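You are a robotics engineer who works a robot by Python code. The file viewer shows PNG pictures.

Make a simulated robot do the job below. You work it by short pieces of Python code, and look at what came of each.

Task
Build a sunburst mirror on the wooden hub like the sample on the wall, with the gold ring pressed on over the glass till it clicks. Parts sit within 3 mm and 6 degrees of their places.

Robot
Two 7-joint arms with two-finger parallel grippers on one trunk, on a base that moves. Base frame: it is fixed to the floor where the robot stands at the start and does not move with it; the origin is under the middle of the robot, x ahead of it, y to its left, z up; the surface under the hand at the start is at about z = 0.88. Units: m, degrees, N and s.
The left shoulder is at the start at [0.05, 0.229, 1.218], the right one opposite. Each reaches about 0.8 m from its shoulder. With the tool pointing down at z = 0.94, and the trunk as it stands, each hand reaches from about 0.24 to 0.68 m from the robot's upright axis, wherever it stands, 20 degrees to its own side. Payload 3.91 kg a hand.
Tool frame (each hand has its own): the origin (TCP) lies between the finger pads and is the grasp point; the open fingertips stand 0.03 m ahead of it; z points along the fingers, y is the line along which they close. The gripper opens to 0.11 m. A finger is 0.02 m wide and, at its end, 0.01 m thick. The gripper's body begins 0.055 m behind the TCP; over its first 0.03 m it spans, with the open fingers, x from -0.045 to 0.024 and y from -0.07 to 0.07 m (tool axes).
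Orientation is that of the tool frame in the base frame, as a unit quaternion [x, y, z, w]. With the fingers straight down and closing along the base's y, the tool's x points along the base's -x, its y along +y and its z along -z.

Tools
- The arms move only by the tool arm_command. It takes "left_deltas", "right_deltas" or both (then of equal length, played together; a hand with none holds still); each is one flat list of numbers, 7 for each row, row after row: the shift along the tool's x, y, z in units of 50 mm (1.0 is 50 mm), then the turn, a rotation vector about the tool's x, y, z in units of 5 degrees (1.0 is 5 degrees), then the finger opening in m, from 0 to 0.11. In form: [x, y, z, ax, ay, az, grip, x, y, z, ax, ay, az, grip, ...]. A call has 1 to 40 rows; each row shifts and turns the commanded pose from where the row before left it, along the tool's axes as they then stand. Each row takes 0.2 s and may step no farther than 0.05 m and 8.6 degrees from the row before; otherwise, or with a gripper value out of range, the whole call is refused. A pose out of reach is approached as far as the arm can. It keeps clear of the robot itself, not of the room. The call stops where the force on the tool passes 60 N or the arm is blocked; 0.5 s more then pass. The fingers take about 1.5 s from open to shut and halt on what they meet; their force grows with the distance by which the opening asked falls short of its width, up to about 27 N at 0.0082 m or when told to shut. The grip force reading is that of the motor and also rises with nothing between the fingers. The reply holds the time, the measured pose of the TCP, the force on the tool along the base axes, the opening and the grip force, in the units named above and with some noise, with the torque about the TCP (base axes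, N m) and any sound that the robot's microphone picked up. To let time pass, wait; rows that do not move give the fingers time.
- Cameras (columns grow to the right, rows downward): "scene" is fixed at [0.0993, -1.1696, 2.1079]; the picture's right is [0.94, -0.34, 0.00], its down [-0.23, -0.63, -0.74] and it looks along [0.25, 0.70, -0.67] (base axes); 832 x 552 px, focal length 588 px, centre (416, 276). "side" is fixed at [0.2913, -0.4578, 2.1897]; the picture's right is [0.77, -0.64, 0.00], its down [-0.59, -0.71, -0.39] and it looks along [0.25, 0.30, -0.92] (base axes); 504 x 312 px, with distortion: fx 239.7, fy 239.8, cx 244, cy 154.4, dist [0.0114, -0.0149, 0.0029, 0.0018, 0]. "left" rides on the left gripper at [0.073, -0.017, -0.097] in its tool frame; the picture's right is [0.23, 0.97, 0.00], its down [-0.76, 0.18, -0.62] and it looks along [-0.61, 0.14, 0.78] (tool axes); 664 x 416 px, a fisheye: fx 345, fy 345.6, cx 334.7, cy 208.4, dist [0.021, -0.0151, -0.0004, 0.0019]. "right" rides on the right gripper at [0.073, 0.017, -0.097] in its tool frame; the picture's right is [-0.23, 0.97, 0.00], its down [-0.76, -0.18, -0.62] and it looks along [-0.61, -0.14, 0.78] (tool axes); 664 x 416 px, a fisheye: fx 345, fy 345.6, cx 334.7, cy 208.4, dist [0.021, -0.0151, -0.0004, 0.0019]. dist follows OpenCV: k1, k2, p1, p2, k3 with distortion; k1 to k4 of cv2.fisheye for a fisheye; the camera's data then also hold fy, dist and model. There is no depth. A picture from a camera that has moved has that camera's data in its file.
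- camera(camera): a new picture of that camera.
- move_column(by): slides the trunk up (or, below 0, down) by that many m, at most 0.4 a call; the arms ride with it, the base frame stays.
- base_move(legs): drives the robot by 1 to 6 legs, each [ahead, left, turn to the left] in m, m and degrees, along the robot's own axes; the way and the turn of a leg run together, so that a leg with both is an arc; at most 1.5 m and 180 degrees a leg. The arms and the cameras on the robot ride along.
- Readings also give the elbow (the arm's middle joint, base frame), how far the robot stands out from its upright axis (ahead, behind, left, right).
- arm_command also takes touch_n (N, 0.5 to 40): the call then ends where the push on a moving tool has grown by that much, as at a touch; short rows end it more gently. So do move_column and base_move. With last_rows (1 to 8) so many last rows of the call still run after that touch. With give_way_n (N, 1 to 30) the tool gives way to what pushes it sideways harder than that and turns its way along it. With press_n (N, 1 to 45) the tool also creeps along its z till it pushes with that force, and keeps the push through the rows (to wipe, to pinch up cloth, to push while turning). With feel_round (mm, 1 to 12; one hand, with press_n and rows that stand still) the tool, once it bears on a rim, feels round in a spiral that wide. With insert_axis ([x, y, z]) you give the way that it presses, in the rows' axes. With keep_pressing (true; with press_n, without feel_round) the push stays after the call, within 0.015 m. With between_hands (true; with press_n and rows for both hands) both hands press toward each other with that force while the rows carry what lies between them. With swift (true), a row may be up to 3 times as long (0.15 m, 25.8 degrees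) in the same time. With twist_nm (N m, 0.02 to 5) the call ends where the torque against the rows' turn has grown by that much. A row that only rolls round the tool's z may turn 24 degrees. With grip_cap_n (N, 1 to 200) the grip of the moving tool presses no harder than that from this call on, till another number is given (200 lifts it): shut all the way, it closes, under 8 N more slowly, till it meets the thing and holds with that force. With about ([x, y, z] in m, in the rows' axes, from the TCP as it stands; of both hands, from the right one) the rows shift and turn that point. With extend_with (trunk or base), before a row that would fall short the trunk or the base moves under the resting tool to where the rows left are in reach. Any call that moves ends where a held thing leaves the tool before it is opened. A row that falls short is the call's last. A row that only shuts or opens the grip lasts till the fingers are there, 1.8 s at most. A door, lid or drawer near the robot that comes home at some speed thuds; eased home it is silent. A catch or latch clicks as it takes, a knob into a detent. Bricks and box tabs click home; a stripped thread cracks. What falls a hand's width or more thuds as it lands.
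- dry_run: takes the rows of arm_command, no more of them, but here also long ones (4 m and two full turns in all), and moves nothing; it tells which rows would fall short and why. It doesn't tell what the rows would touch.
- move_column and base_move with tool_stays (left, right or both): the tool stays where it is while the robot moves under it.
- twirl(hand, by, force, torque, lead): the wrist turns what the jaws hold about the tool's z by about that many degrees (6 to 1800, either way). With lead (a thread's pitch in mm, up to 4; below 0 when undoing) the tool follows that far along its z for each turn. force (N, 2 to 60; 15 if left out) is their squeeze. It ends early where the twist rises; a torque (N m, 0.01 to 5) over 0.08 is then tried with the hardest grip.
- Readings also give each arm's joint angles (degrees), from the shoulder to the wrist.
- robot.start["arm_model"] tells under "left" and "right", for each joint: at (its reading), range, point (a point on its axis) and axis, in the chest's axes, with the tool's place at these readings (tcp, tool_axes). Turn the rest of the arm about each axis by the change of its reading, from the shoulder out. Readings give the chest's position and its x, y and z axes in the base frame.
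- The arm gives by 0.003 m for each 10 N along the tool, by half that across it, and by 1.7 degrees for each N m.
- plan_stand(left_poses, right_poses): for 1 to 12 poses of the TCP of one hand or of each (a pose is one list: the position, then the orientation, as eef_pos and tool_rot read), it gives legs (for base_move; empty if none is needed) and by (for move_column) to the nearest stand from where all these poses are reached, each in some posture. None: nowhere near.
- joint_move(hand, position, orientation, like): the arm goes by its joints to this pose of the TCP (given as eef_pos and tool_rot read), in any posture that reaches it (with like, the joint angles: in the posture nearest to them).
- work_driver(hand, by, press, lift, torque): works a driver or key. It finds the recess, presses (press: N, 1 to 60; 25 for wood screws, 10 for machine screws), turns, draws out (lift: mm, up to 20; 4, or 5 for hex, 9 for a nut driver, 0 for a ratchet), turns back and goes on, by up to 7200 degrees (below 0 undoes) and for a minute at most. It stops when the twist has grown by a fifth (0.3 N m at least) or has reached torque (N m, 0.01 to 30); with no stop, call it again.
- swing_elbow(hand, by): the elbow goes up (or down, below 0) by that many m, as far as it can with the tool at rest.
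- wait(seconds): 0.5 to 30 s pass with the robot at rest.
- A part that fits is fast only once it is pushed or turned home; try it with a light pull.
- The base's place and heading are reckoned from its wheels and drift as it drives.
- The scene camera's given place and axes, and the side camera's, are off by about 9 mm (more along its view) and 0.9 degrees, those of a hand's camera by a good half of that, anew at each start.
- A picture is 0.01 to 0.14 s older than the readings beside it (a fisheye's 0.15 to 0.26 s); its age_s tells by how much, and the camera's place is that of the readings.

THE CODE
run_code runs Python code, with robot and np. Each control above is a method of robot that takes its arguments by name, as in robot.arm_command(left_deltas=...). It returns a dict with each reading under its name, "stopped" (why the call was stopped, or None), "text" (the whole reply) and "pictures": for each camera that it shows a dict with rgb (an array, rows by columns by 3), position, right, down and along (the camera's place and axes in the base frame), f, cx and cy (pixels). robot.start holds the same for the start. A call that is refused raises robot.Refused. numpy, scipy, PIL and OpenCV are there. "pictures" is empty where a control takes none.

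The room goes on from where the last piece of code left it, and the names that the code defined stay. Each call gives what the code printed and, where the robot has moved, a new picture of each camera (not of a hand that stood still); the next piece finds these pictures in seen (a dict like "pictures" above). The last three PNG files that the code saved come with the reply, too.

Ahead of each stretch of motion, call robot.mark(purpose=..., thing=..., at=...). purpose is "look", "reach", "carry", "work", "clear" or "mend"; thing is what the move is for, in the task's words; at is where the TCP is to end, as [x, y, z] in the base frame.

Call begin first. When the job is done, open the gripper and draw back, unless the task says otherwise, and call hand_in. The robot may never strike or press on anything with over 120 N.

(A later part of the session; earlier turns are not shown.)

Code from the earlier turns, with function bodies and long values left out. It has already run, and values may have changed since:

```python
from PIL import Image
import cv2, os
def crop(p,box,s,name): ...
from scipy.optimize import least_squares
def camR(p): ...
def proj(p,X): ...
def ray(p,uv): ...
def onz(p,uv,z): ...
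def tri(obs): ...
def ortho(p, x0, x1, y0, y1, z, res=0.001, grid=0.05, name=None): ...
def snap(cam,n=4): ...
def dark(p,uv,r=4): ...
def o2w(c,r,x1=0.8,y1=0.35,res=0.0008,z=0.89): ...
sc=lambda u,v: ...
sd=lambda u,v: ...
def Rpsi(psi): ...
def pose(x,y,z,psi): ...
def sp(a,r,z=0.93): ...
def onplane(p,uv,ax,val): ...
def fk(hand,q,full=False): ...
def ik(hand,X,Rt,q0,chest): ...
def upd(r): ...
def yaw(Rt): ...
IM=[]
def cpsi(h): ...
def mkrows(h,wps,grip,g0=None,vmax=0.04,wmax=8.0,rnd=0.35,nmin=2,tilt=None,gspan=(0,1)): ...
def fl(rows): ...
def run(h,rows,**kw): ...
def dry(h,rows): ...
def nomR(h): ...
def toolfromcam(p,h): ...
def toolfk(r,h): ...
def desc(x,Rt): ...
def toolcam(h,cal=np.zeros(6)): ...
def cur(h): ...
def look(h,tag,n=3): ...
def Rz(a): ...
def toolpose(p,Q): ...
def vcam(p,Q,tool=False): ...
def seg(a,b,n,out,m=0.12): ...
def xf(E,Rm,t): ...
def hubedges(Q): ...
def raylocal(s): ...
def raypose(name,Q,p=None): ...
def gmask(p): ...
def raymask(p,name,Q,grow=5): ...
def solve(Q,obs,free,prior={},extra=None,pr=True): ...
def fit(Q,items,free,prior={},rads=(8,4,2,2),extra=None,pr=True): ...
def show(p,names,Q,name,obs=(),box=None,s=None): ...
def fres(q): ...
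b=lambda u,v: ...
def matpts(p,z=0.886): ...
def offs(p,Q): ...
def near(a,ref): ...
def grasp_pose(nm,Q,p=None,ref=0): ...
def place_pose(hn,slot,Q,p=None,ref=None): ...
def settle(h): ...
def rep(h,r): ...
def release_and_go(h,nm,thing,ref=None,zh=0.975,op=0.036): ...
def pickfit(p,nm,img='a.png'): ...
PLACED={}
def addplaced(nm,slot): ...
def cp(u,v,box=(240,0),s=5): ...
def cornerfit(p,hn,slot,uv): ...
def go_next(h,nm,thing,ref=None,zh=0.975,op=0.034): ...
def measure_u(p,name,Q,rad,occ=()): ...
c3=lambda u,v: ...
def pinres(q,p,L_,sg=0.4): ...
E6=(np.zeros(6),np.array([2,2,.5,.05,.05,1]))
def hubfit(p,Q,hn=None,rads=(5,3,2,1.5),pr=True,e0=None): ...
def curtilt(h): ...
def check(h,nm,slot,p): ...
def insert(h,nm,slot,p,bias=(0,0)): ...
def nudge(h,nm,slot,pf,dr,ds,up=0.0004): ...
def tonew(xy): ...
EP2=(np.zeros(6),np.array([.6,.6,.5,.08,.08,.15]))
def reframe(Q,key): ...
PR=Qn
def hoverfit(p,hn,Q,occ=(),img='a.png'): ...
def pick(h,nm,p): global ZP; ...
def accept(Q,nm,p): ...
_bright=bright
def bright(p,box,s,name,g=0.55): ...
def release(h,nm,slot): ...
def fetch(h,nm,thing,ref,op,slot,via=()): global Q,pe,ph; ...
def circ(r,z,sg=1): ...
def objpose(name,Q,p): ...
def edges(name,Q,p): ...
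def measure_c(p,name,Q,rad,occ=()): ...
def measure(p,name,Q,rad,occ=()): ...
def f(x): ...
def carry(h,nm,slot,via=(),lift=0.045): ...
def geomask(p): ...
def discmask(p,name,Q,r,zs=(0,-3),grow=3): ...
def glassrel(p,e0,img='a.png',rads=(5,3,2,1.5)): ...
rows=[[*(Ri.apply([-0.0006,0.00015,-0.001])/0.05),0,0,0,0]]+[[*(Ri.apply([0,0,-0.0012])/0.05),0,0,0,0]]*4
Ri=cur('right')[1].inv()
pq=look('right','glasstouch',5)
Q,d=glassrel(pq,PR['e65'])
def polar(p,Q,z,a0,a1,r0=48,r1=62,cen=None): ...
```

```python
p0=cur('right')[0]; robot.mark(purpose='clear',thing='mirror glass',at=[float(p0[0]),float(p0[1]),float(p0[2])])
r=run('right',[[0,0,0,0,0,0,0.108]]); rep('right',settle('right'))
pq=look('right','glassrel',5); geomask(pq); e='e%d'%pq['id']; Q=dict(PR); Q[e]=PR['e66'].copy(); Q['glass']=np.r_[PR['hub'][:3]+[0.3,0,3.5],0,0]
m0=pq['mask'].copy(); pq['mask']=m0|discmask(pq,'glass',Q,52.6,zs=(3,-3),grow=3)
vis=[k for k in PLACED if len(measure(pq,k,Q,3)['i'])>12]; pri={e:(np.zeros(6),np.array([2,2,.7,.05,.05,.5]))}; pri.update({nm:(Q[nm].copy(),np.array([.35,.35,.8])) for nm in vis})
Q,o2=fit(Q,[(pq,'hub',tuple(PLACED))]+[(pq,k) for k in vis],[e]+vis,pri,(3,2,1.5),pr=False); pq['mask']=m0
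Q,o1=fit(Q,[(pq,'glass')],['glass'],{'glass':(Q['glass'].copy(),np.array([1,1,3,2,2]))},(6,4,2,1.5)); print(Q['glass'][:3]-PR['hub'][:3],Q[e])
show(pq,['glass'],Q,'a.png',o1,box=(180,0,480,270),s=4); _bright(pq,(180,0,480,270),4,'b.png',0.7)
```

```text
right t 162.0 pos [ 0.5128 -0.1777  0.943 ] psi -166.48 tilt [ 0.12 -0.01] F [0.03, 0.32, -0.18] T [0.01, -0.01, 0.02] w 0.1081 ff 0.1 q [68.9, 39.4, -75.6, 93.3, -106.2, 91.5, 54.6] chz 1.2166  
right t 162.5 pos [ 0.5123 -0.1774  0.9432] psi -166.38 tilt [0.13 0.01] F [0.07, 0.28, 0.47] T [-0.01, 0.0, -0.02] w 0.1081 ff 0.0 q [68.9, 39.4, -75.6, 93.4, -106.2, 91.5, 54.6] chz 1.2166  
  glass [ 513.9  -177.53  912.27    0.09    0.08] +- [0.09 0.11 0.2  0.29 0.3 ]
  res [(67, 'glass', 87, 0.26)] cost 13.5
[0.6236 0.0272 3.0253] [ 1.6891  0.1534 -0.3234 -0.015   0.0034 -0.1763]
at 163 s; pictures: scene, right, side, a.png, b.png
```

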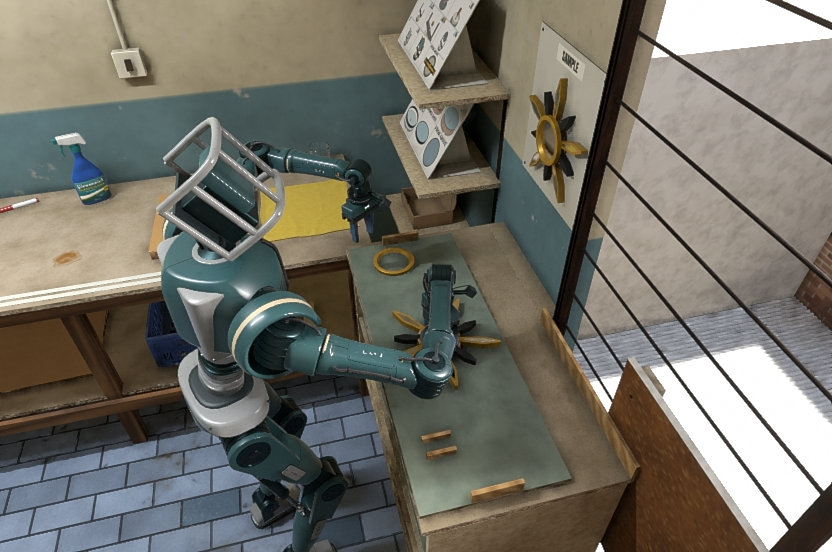

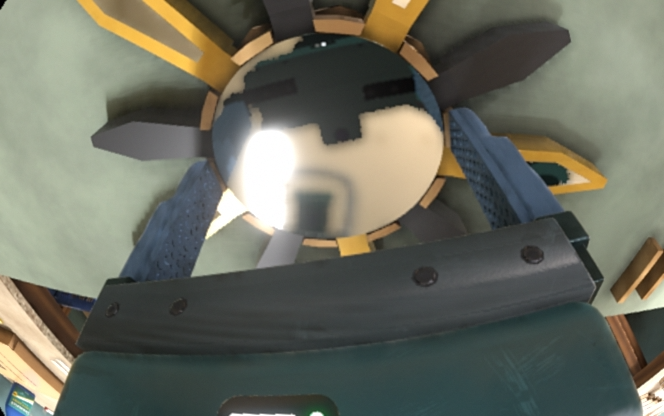

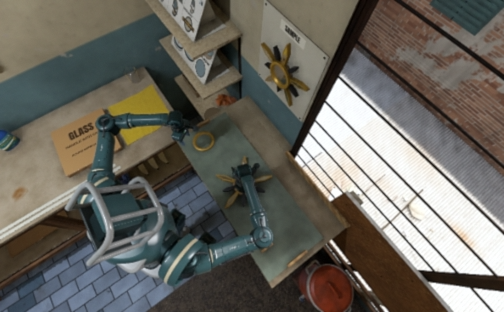

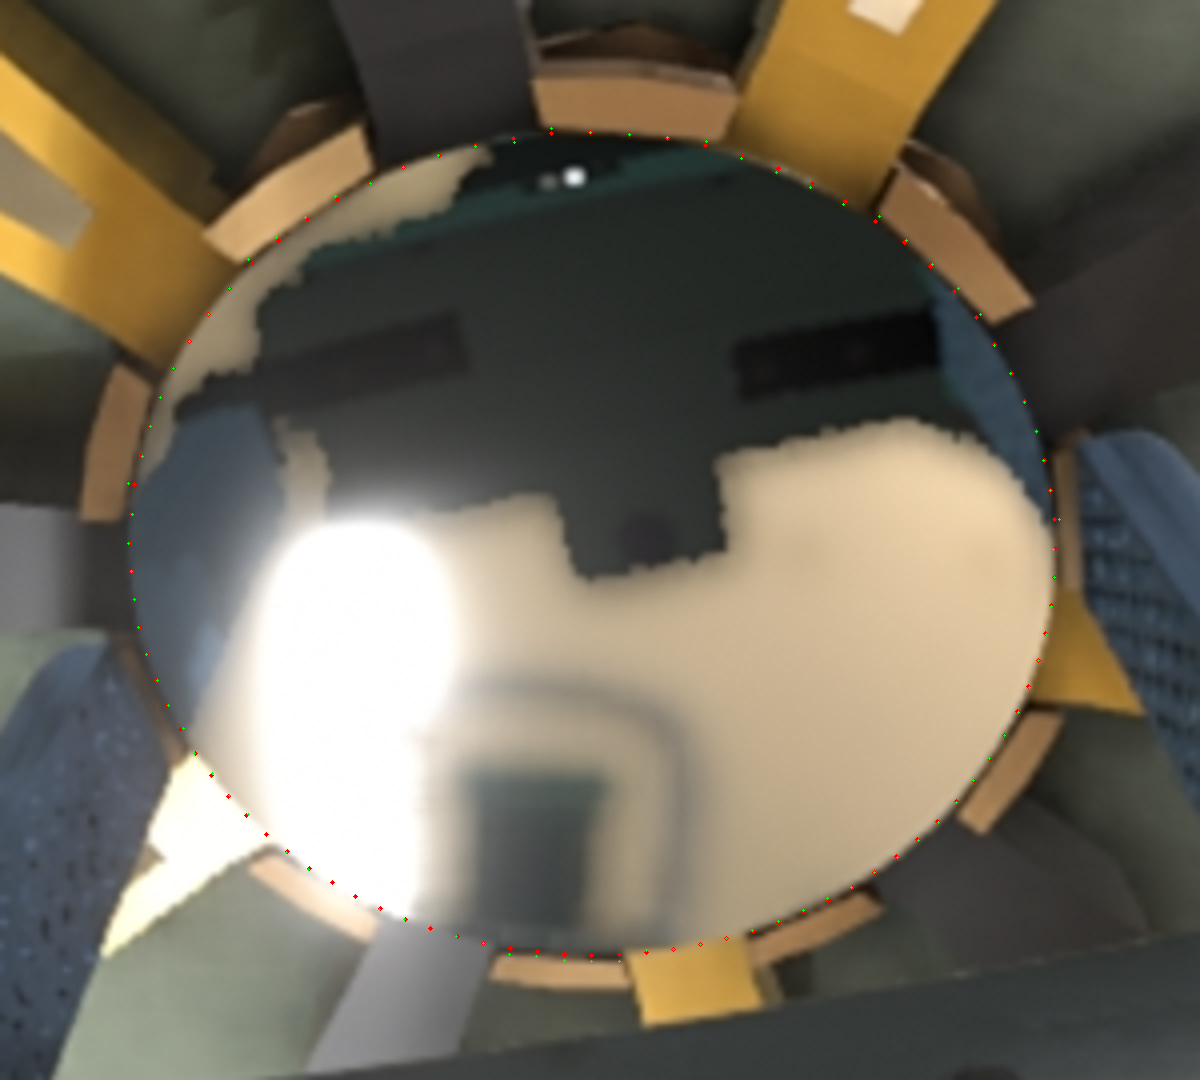

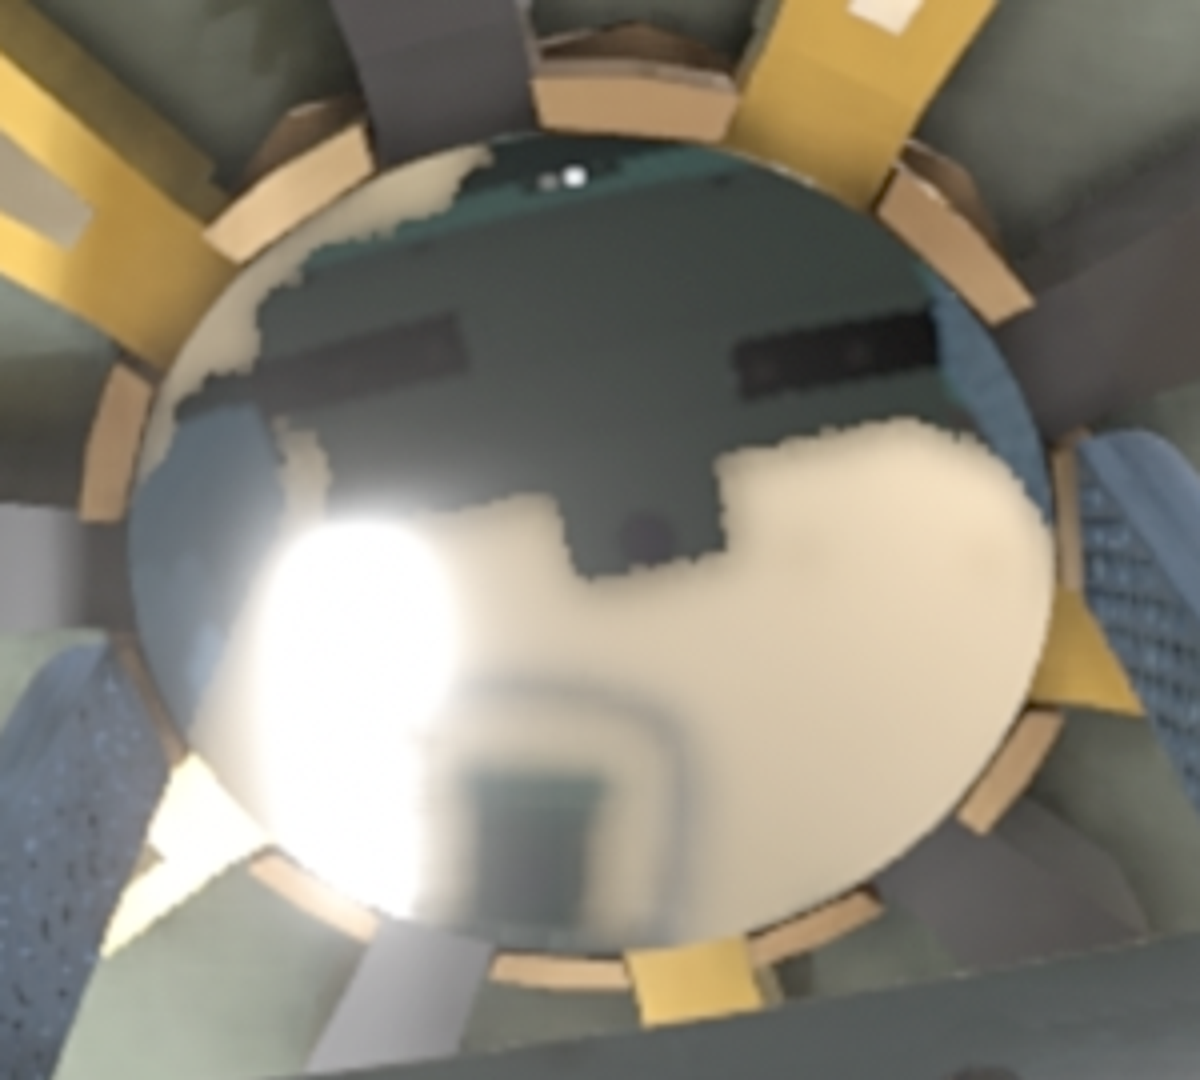

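```python
PR['glass']=Q['glass']; PR[e]=Q[e]
PR['e17']=PR['e16'].copy(); PR['e25']=PR['e24'].copy()
A_=lambda L:[cp(u,v,(400,0),4) for u,v in L]; B_=lambda L:[cp(u,v,(0,90),4) for u,v in L]; C_=lambda L:[cp(u,v,(400,20),4) for u,v in L]
RPt={0:[(16,A_([(300,77),(150,213),(65,395)])),(25,B_([(280,200),(600,350),(770,600)])),(17,C_([(600,18),(350,150),(190,370),(133,560)]))],
     1:[(16,A_([(520,57),(837,400),(700,690),(400,860),(180,800),(62,520),(125,298)])),(25,B_([(200,240),(42,410),(120,630),(500,350),(758,680)])),(17,C_([(700,38),(280,315),(150,680),(480,1005),(940,750),(1000,180)]))],
     2:[(16,A_([(400,808),(145,520),(700,650),(790,400),(520,145)])),(25,B_([(220,325),(90,450),(150,640)])),(17,C_([(520,952),(255,660),(760,152),(900,745)]))],
     3:[(16,A_([(490,175),(725,400),(400,745),(175,500),(640,635)])),(25,B_([(150,440),(205,610),(190,350)])),(17,C_([(700,185),(937,430),(520,872),(287,640),(810,735)]))]}
def f(x):
    r=[x[3],x[3],x[5],x[7]]; z=[0,x[4],x[6],x[8]]
    return np.concatenate([np.linalg.norm(onz(vcam(IM[i],PR),u,(x[2]+z[k])/1000)[:,:2]*1000-x[:2],axis=1)-r[k] for k in RPt for i,u in RPt[k]])
so=least_squares(f,[497,175,891,62,12,52,18,45,5],loss='soft_l1',f_scale=.5); print(so.x,so.fun.round(1))
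Q=dict(PR); Q['ring']=np.r_[so.x[:3],0,0]; Q['rs']=so.x[3:]; Q['e33']=np.zeros(6); Q['e12']=Q['e11'].copy()
RV=[16,17,24,25,11,12,0,5,33]
Q,ob=fit(Q,[(IM[i],'ring') for i in RV],[('ring',[0,1,2]),'rs','e17','e25','e33','e12'],{'e17':(PR['e16'],EP2[1]*.7),'e25':(PR['e24'],EP2[1]*.7),'e12':(PR['e11'],EP2[1]*.7),'e33':(np.zeros(6),EP2[1]*3)},(3,2,1.5))
show(IM[17],['ring'],Q,'a.png',ob); show(IM[25],['ring'],Q,'b.png',ob); _bright(IM[12],(420,170,664,340),5,'c.png',0.6)
```

```text
[495.9208 183.2599 892.3674  63.9409  10.1733  52.7526  11.6259  46.4999   2.9308] [ 1.4  0.1 -0.5 -0.1  0.9 -0.5  0.1 -0.  -0.4 -0.3 -0.  -0.1 -5.6  0.3  1.2  0.1  0.2  0.1  0.  -0.3  0.9 -0.1 -0.4 -0.7 -0.1  0.9  0.5 -0.2 -0.5  0.2 -2.3
  0.4 -0.1  0.2 -0.4  1.   0.3  0.2 -0.2 -0.1  0.1 -0.2 -0.5 -0.1 -0.4  0.   0.2  0.8 -0.1  0.2  0.1 -0.   0.1]
  ring [495.61 182.89 891.4    0.     0.  ] +- [0.03 0.04 0.1 ]
  rs [63.96 10.87 52.83 11.93 46.9   3.14] +- [0.04 0.09 0.04 0.1  0.04 0.12]
  e17 [-0.74  0.17 -0.59 -0.02  0.03  0.09] +- [0.08 0.19 0.15 0.05 0.05 0.1 ]
  e25 [ 0.2   0.46 -0.27  0.01 -0.02  0.06] +- [0.23 0.23 0.23 0.05 0.05 0.09]
  e33 [ 1.92  0.06 -0.18  0.   -0.05  0.03] +- [0.55 0.84 0.77 0.22 0.21 0.42]
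  e12 [-0.64  0.51  0.7   0.05 -0.01  0.15] +- [0.27 0.27 0.23 0.05 0.05 0.08]
  res [(16, 'ring', 211, 0.27), (17, 'ring', 200, 0.09), (24, 'ring', 150, 0.22), (25, 'ring', 111, 0.1), (11, 'ring', 192, 0.2), (12, 'ring', 134, 0.07), (0, 'ring', 220, 0.17), (5, 'ring', 83, 0.16), (33, 'ring', 111, 0.07)] cost 70.1
at 163 s; pictures: a.png, b.png, c.png
```

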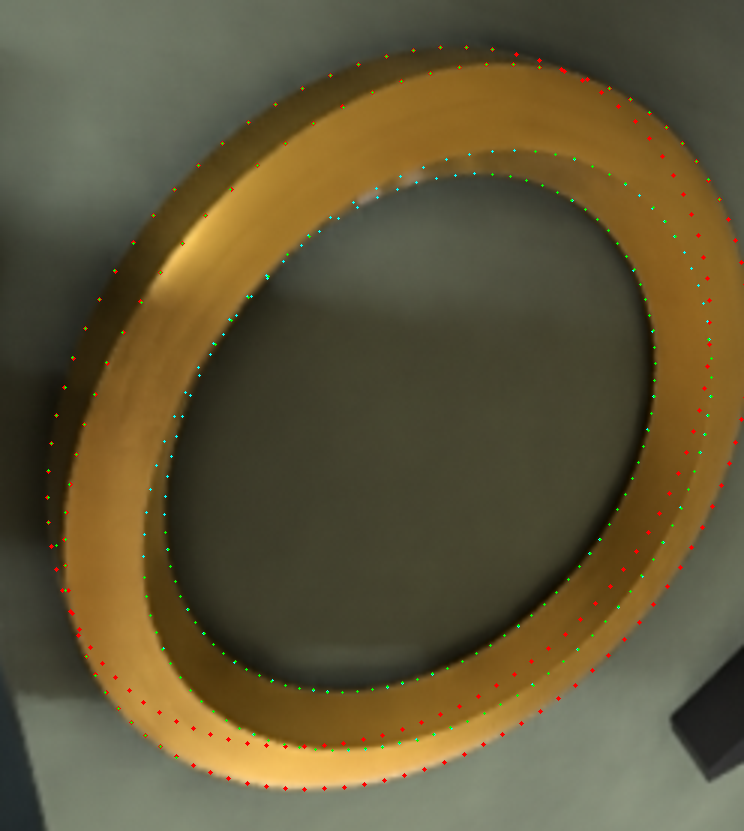

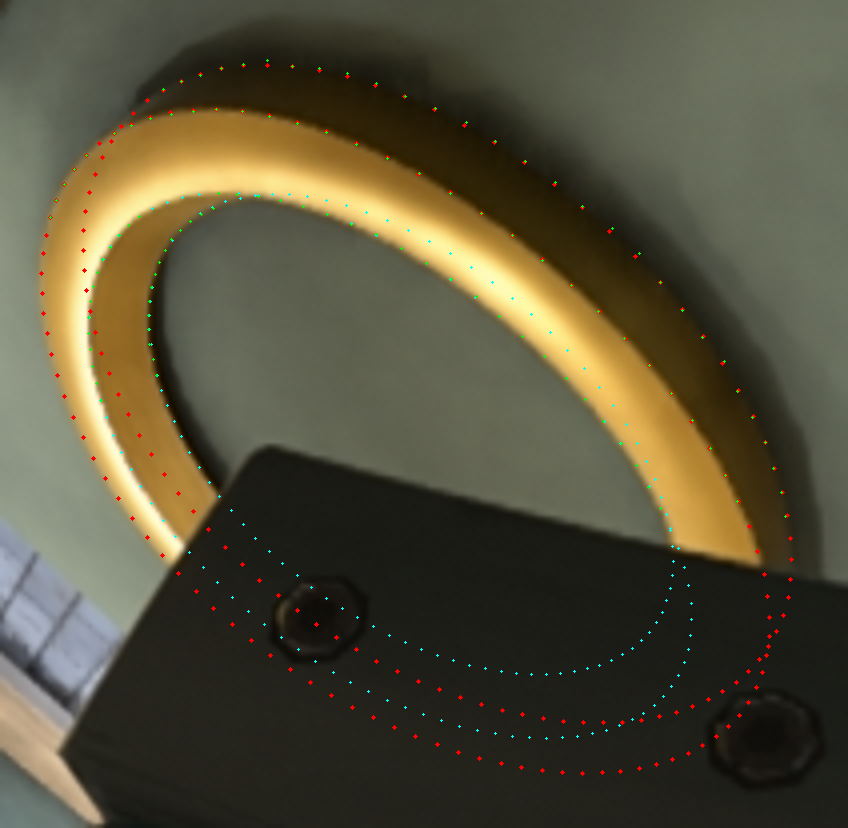

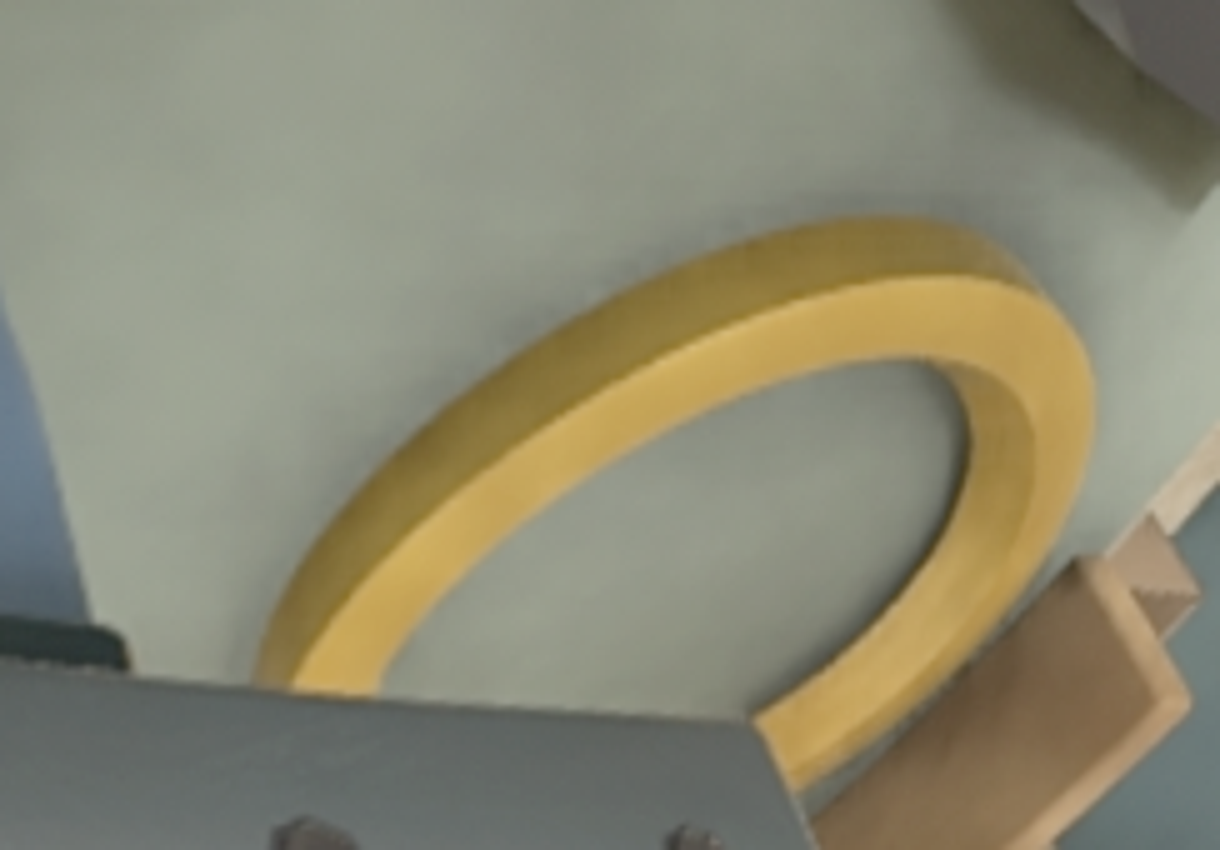

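```python
for k in ('ring','rs','e33'): PR[k]=Q[k]
PHI=170.; PS=PHI-90; rc=PR['ring'][:2]/1000-[0.0012,0]; G=rc+0.055*np.array([np.cos(np.radians(PHI)),np.sin(np.radians(PHI))])
hbxy=PR['hub'][:2]/1000; G2_=hbxy+G-rc
dry('left',mkrows('left',[(G[0],G[1],0.95,PS),(G[0],G[1],0.921,PS),(G[0],G[1],0.975,PS),(G2_[0],G2_[1],0.975,PS),(G2_[0],G2_[1],0.94,PS)],0.04))
p0=cur('right')[0]; ps=cpsi('right')
rr=mkrows('right',[(p0[0],p0[1],0.985,ps),(0.50,-0.38,1.02,ps)],0.108,vmax=0.035)
rl=mkrows('left',[(G[0],G[1],0.975,PS),(G[0],G[1],0.948,PS)],0.04,g0=0.05,vmax=0.03)
n=max(len(rr),len(rl)); pad=lambda R_:np.vstack([R_]+[[0]*6+[R_[-1,6]]]*(n-len(R_)))
robot.mark(purpose='reach',thing='gold ring',at=[float(G[0]),float(G[1]),0.923])
r=upd(robot.arm_command(left_deltas=fl(pad(rl)),right_deltas=fl(pad(rr)))); print(r['stopped']); r=settle('left'); rep('left',r); rep('right',r)
pk=look('left','ringh',4); geomask(pk); pw=look('right','watch',4); e='e%d'%pk['id']; Q=dict(PR); Q[e]=PR['e33'].copy()
Q,ob=fit(Q,[(pk,'ring')],[e],{e:(np.zeros(6),np.array([3,3,1,.05,.05,.05]))},(5,3,2,1.5)); show(pk,['ring'],Q,'a.png',ob,s=3);
```

```text
dry 19 left hand would fall short: row 16, 17 (row 16: the arm would meet the other arm; short by 0.004 m and 0.0 degrees; no clear posture reaches the last pose from here; it does with the base 0.1 m ahead and 0.0 to the left; it does with the tool turned by [-3.0, -15.0, 0.0] degrees about the base axes; with extend_with the robot looks for a place from which the rows are in reach)
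None
left t 165.3 pos [0.4404 0.1913 0.9474] psi 79.78 tilt [-0.03 -0.02] F [0.01, 0.15, 0.27] T [0.01, -0.01, 0.0] w 0.0393 ff 0.0 q [84.7, 35.7, -96.4, 83.4, -93.2, 80.1, -68.5] chz 1.2166  
right t 165.3 pos [ 0.4992 -0.3805  1.0203] psi -166.51 tilt [0.05 0.  ] F [0.39, -0.25, -0.09] T [-0.03, -0.03, 0.01] w 0.1081 ff 0.1 q [69.4, 73.1, -66.8, 106.6, -94.7, 94.9, 35.1] chz 1.2166  
  e68 [ 2.57  0.12  0.03 -0.01  0.02  0.  ] +- [0.06 0.08 0.11 0.05 0.05 0.05]
  res [(68, 'ring', 173, 0.11)] cost 4.9
at 165 s; pictures: scene, right, left, side, a.png
```

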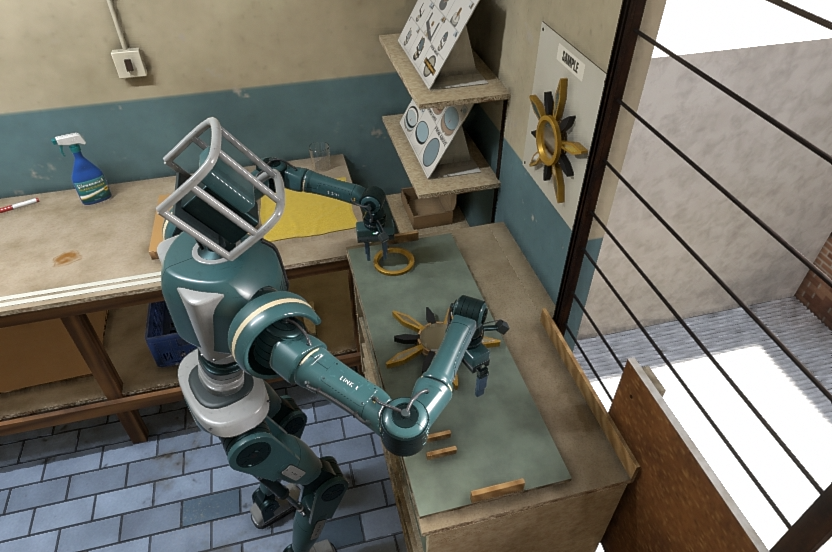

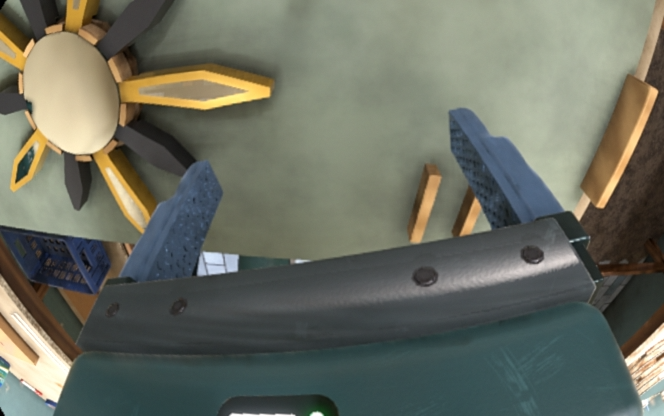

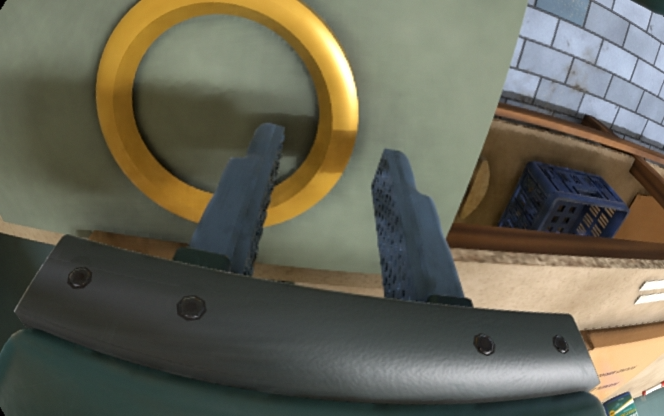

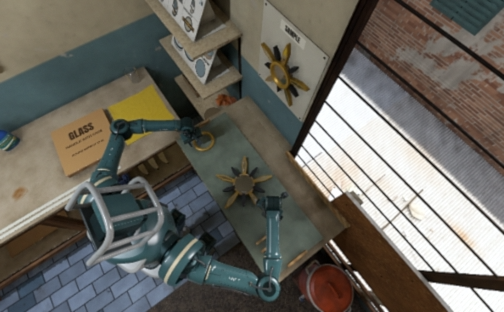

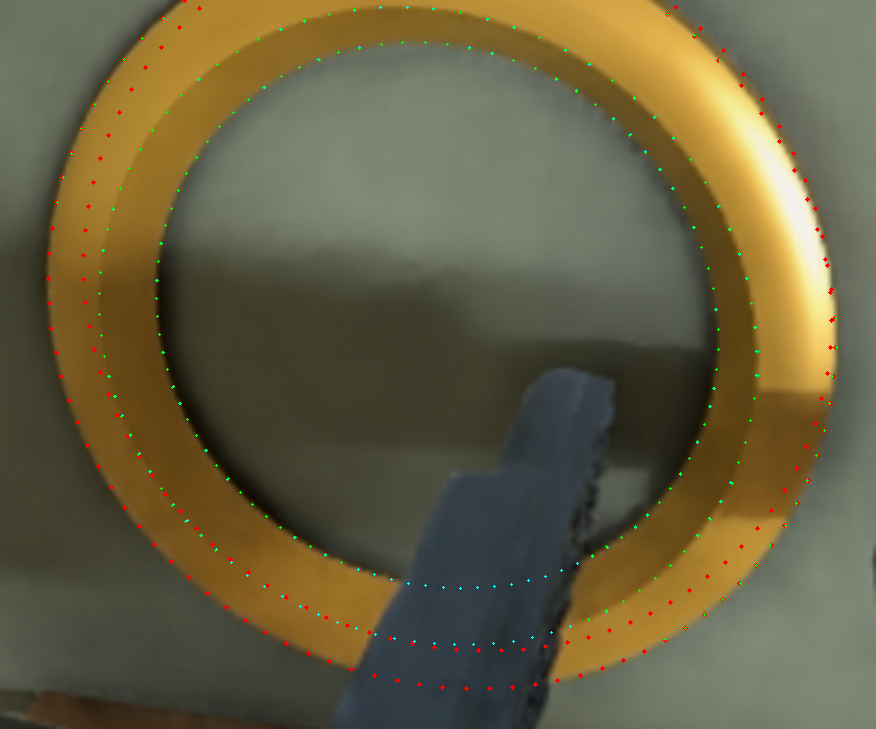

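```python
PR[e]=Q[e]; o,oa=offs(pk,PR); rc=PR['ring'][:2]/1000-o[:2]; G=rc+0.055*np.array([np.cos(np.radians(PHI)),np.sin(np.radians(PHI))]); G2_=hbxy+G-rc
d=dry('left',mkrows('left',[(G[0],G[1],0.921,PS),(G[0],G[1],0.975,PS),(G2_[0],G2_[1],0.975,PS),(G2_[0],G2_[1],0.94,PS)],0.04)); assert 'every row is in reach' in d['text']
rows=mkrows('left',[(G[0],G[1],0.935,PS),(G[0],G[1],0.9255,PS)],0.03,g0=0.04,vmax=0.005)
rows=np.vstack([rows]+[[0,0,0.0015/0.05,0,0,0,0.03]]*4)
r=run('left',rows,touch_n=2.5)
pk2=look('left','ringpre',3); geomask(pk2); Q=dict(PR); Q['hring']=np.array([0,-55,-31,0,0.])
Q,ob=fit(Q,[(pk2,'hring')],['hring'],{'hring':(Q['hring'].copy(),np.array([3,3,3,.2,.2]))},(5,3,2,1.5))
```

```text
dry 14 every row is in reach
left t 168.1 pos [0.4389 0.1923 0.9214] psi 80.28 tilt [-0.16 -0.03] F [0.4, -0.5, 0.4] T [-0.02, 0.01, -0.01] w 0.0302 ff 0.1 q [82.2, 35.2, -97.3, 82.1, -94.7, 77.6, -68.4] chz 1.2165 STOP stopped in row 10 (left hand): the force on the tool changed by as much as was asked; the commanded pose now lies on the row's line, as far along as the tool got
   extra {'stopped in row 10 (left hand)': "the force on the tool changed by as much as was asked; the commanded pose now lies on the row's line, as far along as the tool got"}
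  hring [ -0.14 -54.47 -30.61  -0.07  -0.15] +- [0.05 0.04 0.09 0.11 0.12]
  res [(70, 'hring', 178, 0.11)] cost 4.6
at 168 s; pictures: scene, left, side
```

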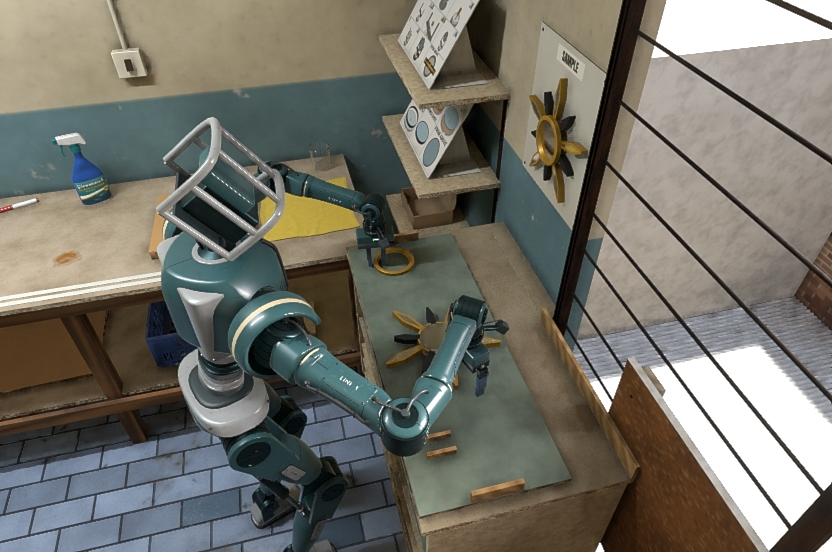

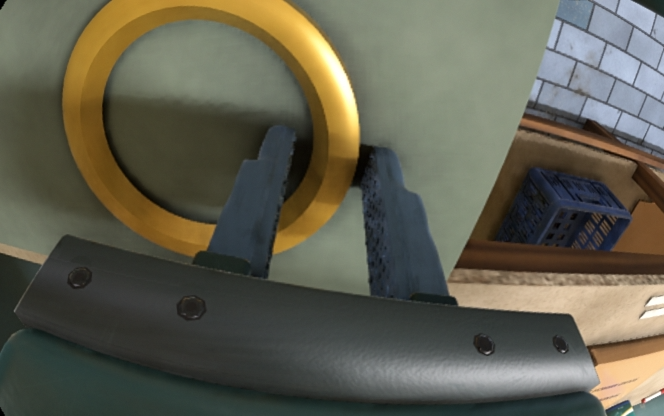

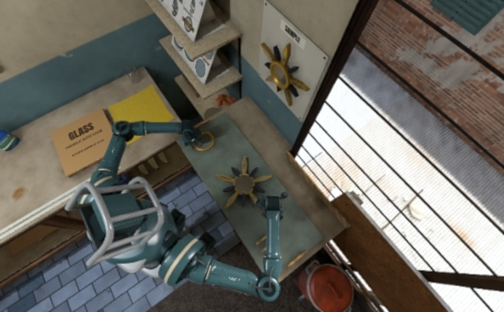

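```python
r=run('left',[[0,0.0004/0.05,-0.0005/0.05,0,0,0,0.03],[0,0,0,0,0,0,0.0]])
def ringhand(p,v0,sg=(2,2,3,3,3),rads=(6,4,2,1.5)):
    geomask(p); Q=dict(PR); Q['hring']=np.array(v0,float)
    return fit(Q,[(p,'hring')],['hring'],{'hring':(Q['hring'].copy(),np.array(sg,float))},rads)
pk3=look('left','ringclosed',3); Q,ob=ringhand(pk3,Q['hring']); PR['hring']=Q['hring']
assert 0.013<r['left_gripper_width']<0.021
p0=cur('left')[0]; robot.mark(purpose='carry',thing='gold ring',at=[float(G2_[0]),float(G2_[1]),0.943])
r=run('left',mkrows('left',[(p0[0],p0[1],p0[2]+0.016,PS)],0.0,vmax=0.008))
pk4=look('left','ringlift',3); Q,ob=ringhand(pk4,PR['hring']); show(pk4,['hring'],Q,'a.png',ob,s=3);
```

```text
left t 168.9 pos [0.4382 0.1924 0.9216] psi 80.27 tilt [-0.05 -0.04] F [0.8, -0.5, 0.1] T [-0.03, -0.04, -0.03] w 0.0176 ff 26.7 q [82.2, 35.4, -97.3, 82.4, -94.8, 77.5, -68.3] chz 1.2166  
  hring [ -0.12 -55.58 -30.82  -0.12  -0.22] +- [0.05 0.05 0.11 0.13 0.14]
  res [(71, 'hring', 163, 0.1)] cost 3.3
left t 170.0 pos [0.4384 0.1931 0.938 ] psi 79.84 tilt [-0.1   0.02] F [0.0, -0.6, -0.5] T [0.02, 0.03, -0.03] w 0.0175 ff 27.0 q [83.7, 35.9, -96.6, 83.3, -93.9, 79.3, -68.6] chz 1.2166  
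  hring [ -0.11 -55.59 -30.83  -0.1   -0.21] +- [0.05 0.05 0.11 0.13 0.15]
  res [(72, 'hring', 158, 0.11)] cost 3.7
at 170 s; pictures: scene, left, side, a.png
```

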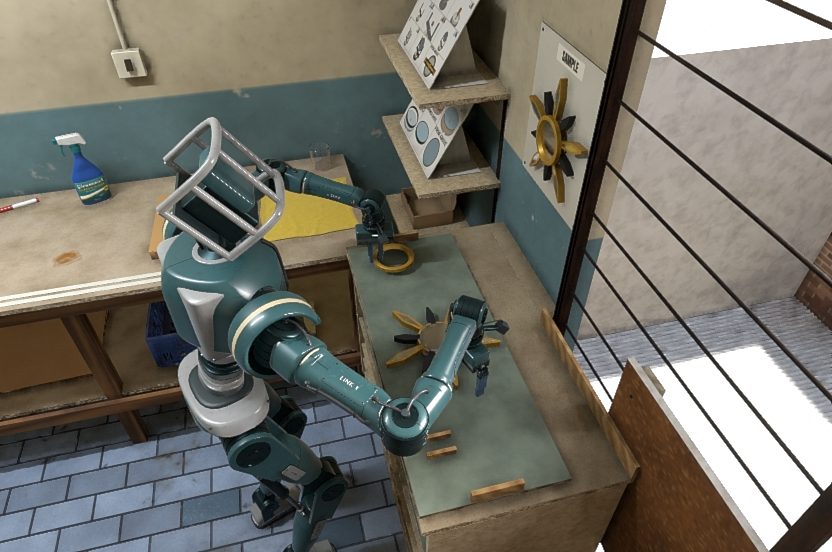

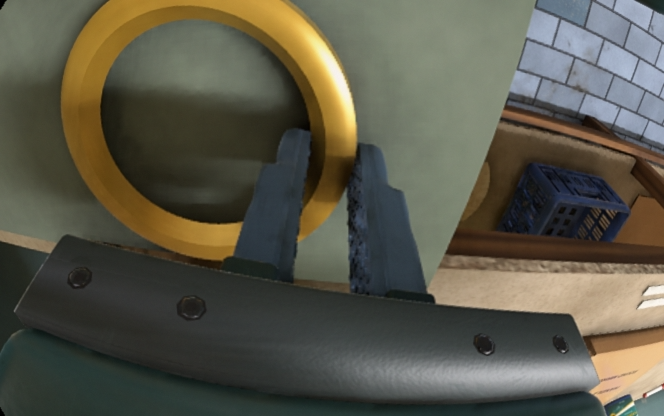

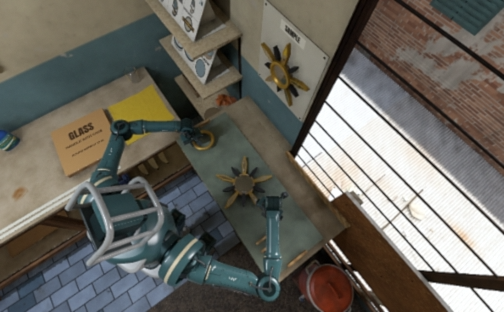

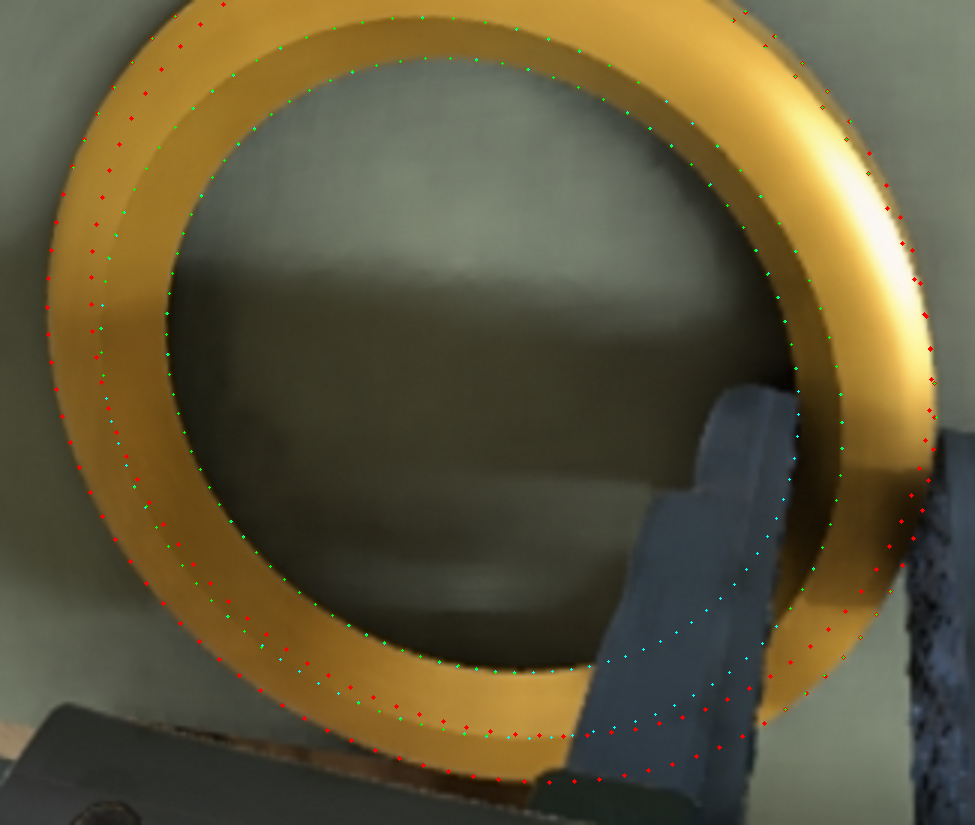

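```python
ALL=list(PLACED)
p67=IM[67]; geomask(p67); p67['mask']=p67['mask']|discmask(p67,'glass',PR,52.1,zs=(0,),grow=3)
geomask(pw); Q=dict(PR); Q['e%d'%pw['id']]=np.array([1.4,0,0,0,0,0.]); pw['mask']=pw['mask']|discmask(pw,'glass',Q,58.5,zs=(0,),grow=3)
its=[(p67,'hub',tuple(ALL))]+[(p67,k) for k in ALL]+[(pw,k) for k in ALL]
for i,hn,ks in ((51,'hB4',('B1','G5')),(43,'hB5',('G3',)),(35,'hB3',('G2',)),(39,'hG3',('B3',)),(47,'hG5',('B5',)),(26,'hB2',('G1','G2','B1')),(55,'hG4',('G1','B1','B4'))):
    its+=[(IM[i],'hub',(hn,)+ks)]+[(IM[i],k,(hn,)) for k in ks]
es=sorted({'e%d'%it[0]['id'] for it in its}); pri={k:E6 for k in es}; pri.update({nm:(Q[nm].copy(),np.array([.4,.4,.8])) for nm in ALL})
Q,ob=fit(Q,its,es+ALL,pri,(4,2,1.5),pr=False)
for k in ALL: print(k,(Rz(-PLACED[k])@np.r_[(Q[k]-PR[k])[:2],0])[:2].round(2),round(Q[k][2]-PR[k][2],2))
PR=Q
x,y=hbxy-[0.0015,0]-(Rz(PS)@[PR['hring'][0],PR['hring'][1],0])[:2]/1000; p0=cur('left')[0]
rows=mkrows('left',[(p0[0],p0[1]-0.02,0.972,PS),(x,y,0.974,PS),(x,y,0.963,PS)],0.0,vmax=0.03); rows=np.vstack([rows]+[[0,0,s/0.05,0,0,0,0] for s in (0.006,0.005,0.0035)])
r=run('left',rows); rep('left',settle('left'))
def ringrel(tag,el,er,held=True):
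    pl=look('left',tag,4); pr=look('right',tag,4); out=[]
    for p,e0,img in ((pl,el,'a.png'),(pr,er,'b.png')):
        e='e%d'%p['id']; Q=dict(PR); Q[e]=np.array(e0,float); geomask(p)
        if p is pl:
            Rm,t=objpose('hring',Q,p); Q['ring']=np.r_[t*1000,0,0] if held else PR['ring'].copy(); ql=Q
        else:
            Q['ring']=out[0]; x,Rm=toolpose(pl,ql); v=vcam(p,Q); m=np.zeros((416,664),np.uint8)
            for box in ([(a,b,c) for a in (-.012,.012) for b in (-pl['w']/2-.018,pl['w']/2+.018) for c in (-.055,.03)],[(a,b,c) for a in (-.046,.025) for b in (-.07,.07) for c in (-.055,-.15)]):
                cv2.fillConvexPoly(m,cv2.convexHull(proj(v,np.array(box)@Rm.T+x).round().astype(np.int32)),1)
            p['mask']|=m>0
        m0=p['mask'].copy(); p['mask']=m0|discmask(p,'ring',Q,65,zs=(0,11),grow=5); r0=Q['ring'][:3]-Q[e][:3]
        vis=[k for k in ALL if len(measure(p,k,Q,4)['i'])>10]
        Q,o2=fit(Q,[(p,k) for k in vis],[e],{e:(np.zeros(6),np.array([3,3,.8,.06,.06,.5]))},(6,3,2,1.5),pr=False); p['mask']=m0
        if p is pl and held: Q['ring']=np.r_[objpose('hring',Q,p)[1]*1000,0,0]
        Q,o1=fit(Q,[(p,'ring')],['ring'],{'ring':(Q['ring'].copy(),np.array([2,2,3,2,2]))},(5,3,2,1.5),pr=False)
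        print(p['hand'],'e',Q[e].round(2),'ring bottom centre vs hub',(Q['ring'][:3]-Q['hub'][:3]).round(2),'tilt',Q['ring'][3:].round(2),len(o1[0]['i']),[(o['name'],len(o['i'])) for o in o2])
        PR[e]=Q[e]; out.append(Q['ring']); show(p,['ring'],Q,img,o1+o2,box=(0,0,560,300) if p is pl else (0,0,290,240),s=2 if p is pl else 4)
        if p is pl: ql=Q
    PR['ring']=0.5*(out[0]+out[1]); return pl,pr,out
pl_,pr_,out=ringrel('ringhover',[1.5,0,0,0,0,0],PR['e%d'%pw['id']])
```

```text
G2 [-0.55  0.02] -0.02
G1 [-0.39  0.31] 0.85
B1 [-0.3   0.16] 0.96
B2 [0.07 0.1 ] 0.41
B3 [ 0.22 -0.24] 0.34
G3 [0.11 0.2 ] -0.33
B5 [-0.2  -0.24] -0.13
G5 [-0.47 -0.24] -0.03
B4 [-0.44  0.46] 0.0
G4 [-0.04 -0.1 ] -0.02
left t 173.9 pos [ 0.457  -0.1693  0.9488] psi 79.76 tilt [ 0.23 -0.09] F [0.1, -0.1, 0.0] T [-0.04, 0.03, -0.03] w 0.0175 ff 26.5 q [82.3, -17.2, -95.6, 56.6, -94.5, 83.0, -42.3] chz 1.2166  
left t 174.4 pos [ 0.457  -0.1692  0.9488] psi 79.86 tilt [ 0.24 -0.09] F [0.0, 0.24, -0.18] T [0.0, 0.02, -0.03] w 0.0175 ff 27.1 q [82.3, -17.2, -95.6, 56.6, -94.5, 83.0, -42.2] chz 1.2166  
left e [ 0.89 -0.2  -0.18  0.02 -0.02 -0.13] ring bottom centre vs hub [-0.56 -1.83  8.89] tilt [-0.34 -0.04] 159 [('G1', 16), ('B1', 27), ('B3', 29), ('G3', 41), ('G4', 86)]
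right e [ 1.23  0.42 -0.68 -0.01  0.01  0.16] ring bottom centre vs hub [-0.26 -2.02  8.93] tilt [-0.06 -0.1 ] 190 [('G2', 11), ('B3', 25), ('B5', 65), ('G5', 90), ('B4', 76), ('G4', 46)]
at 174 s; pictures: scene, left, side, a.png, b.png
```

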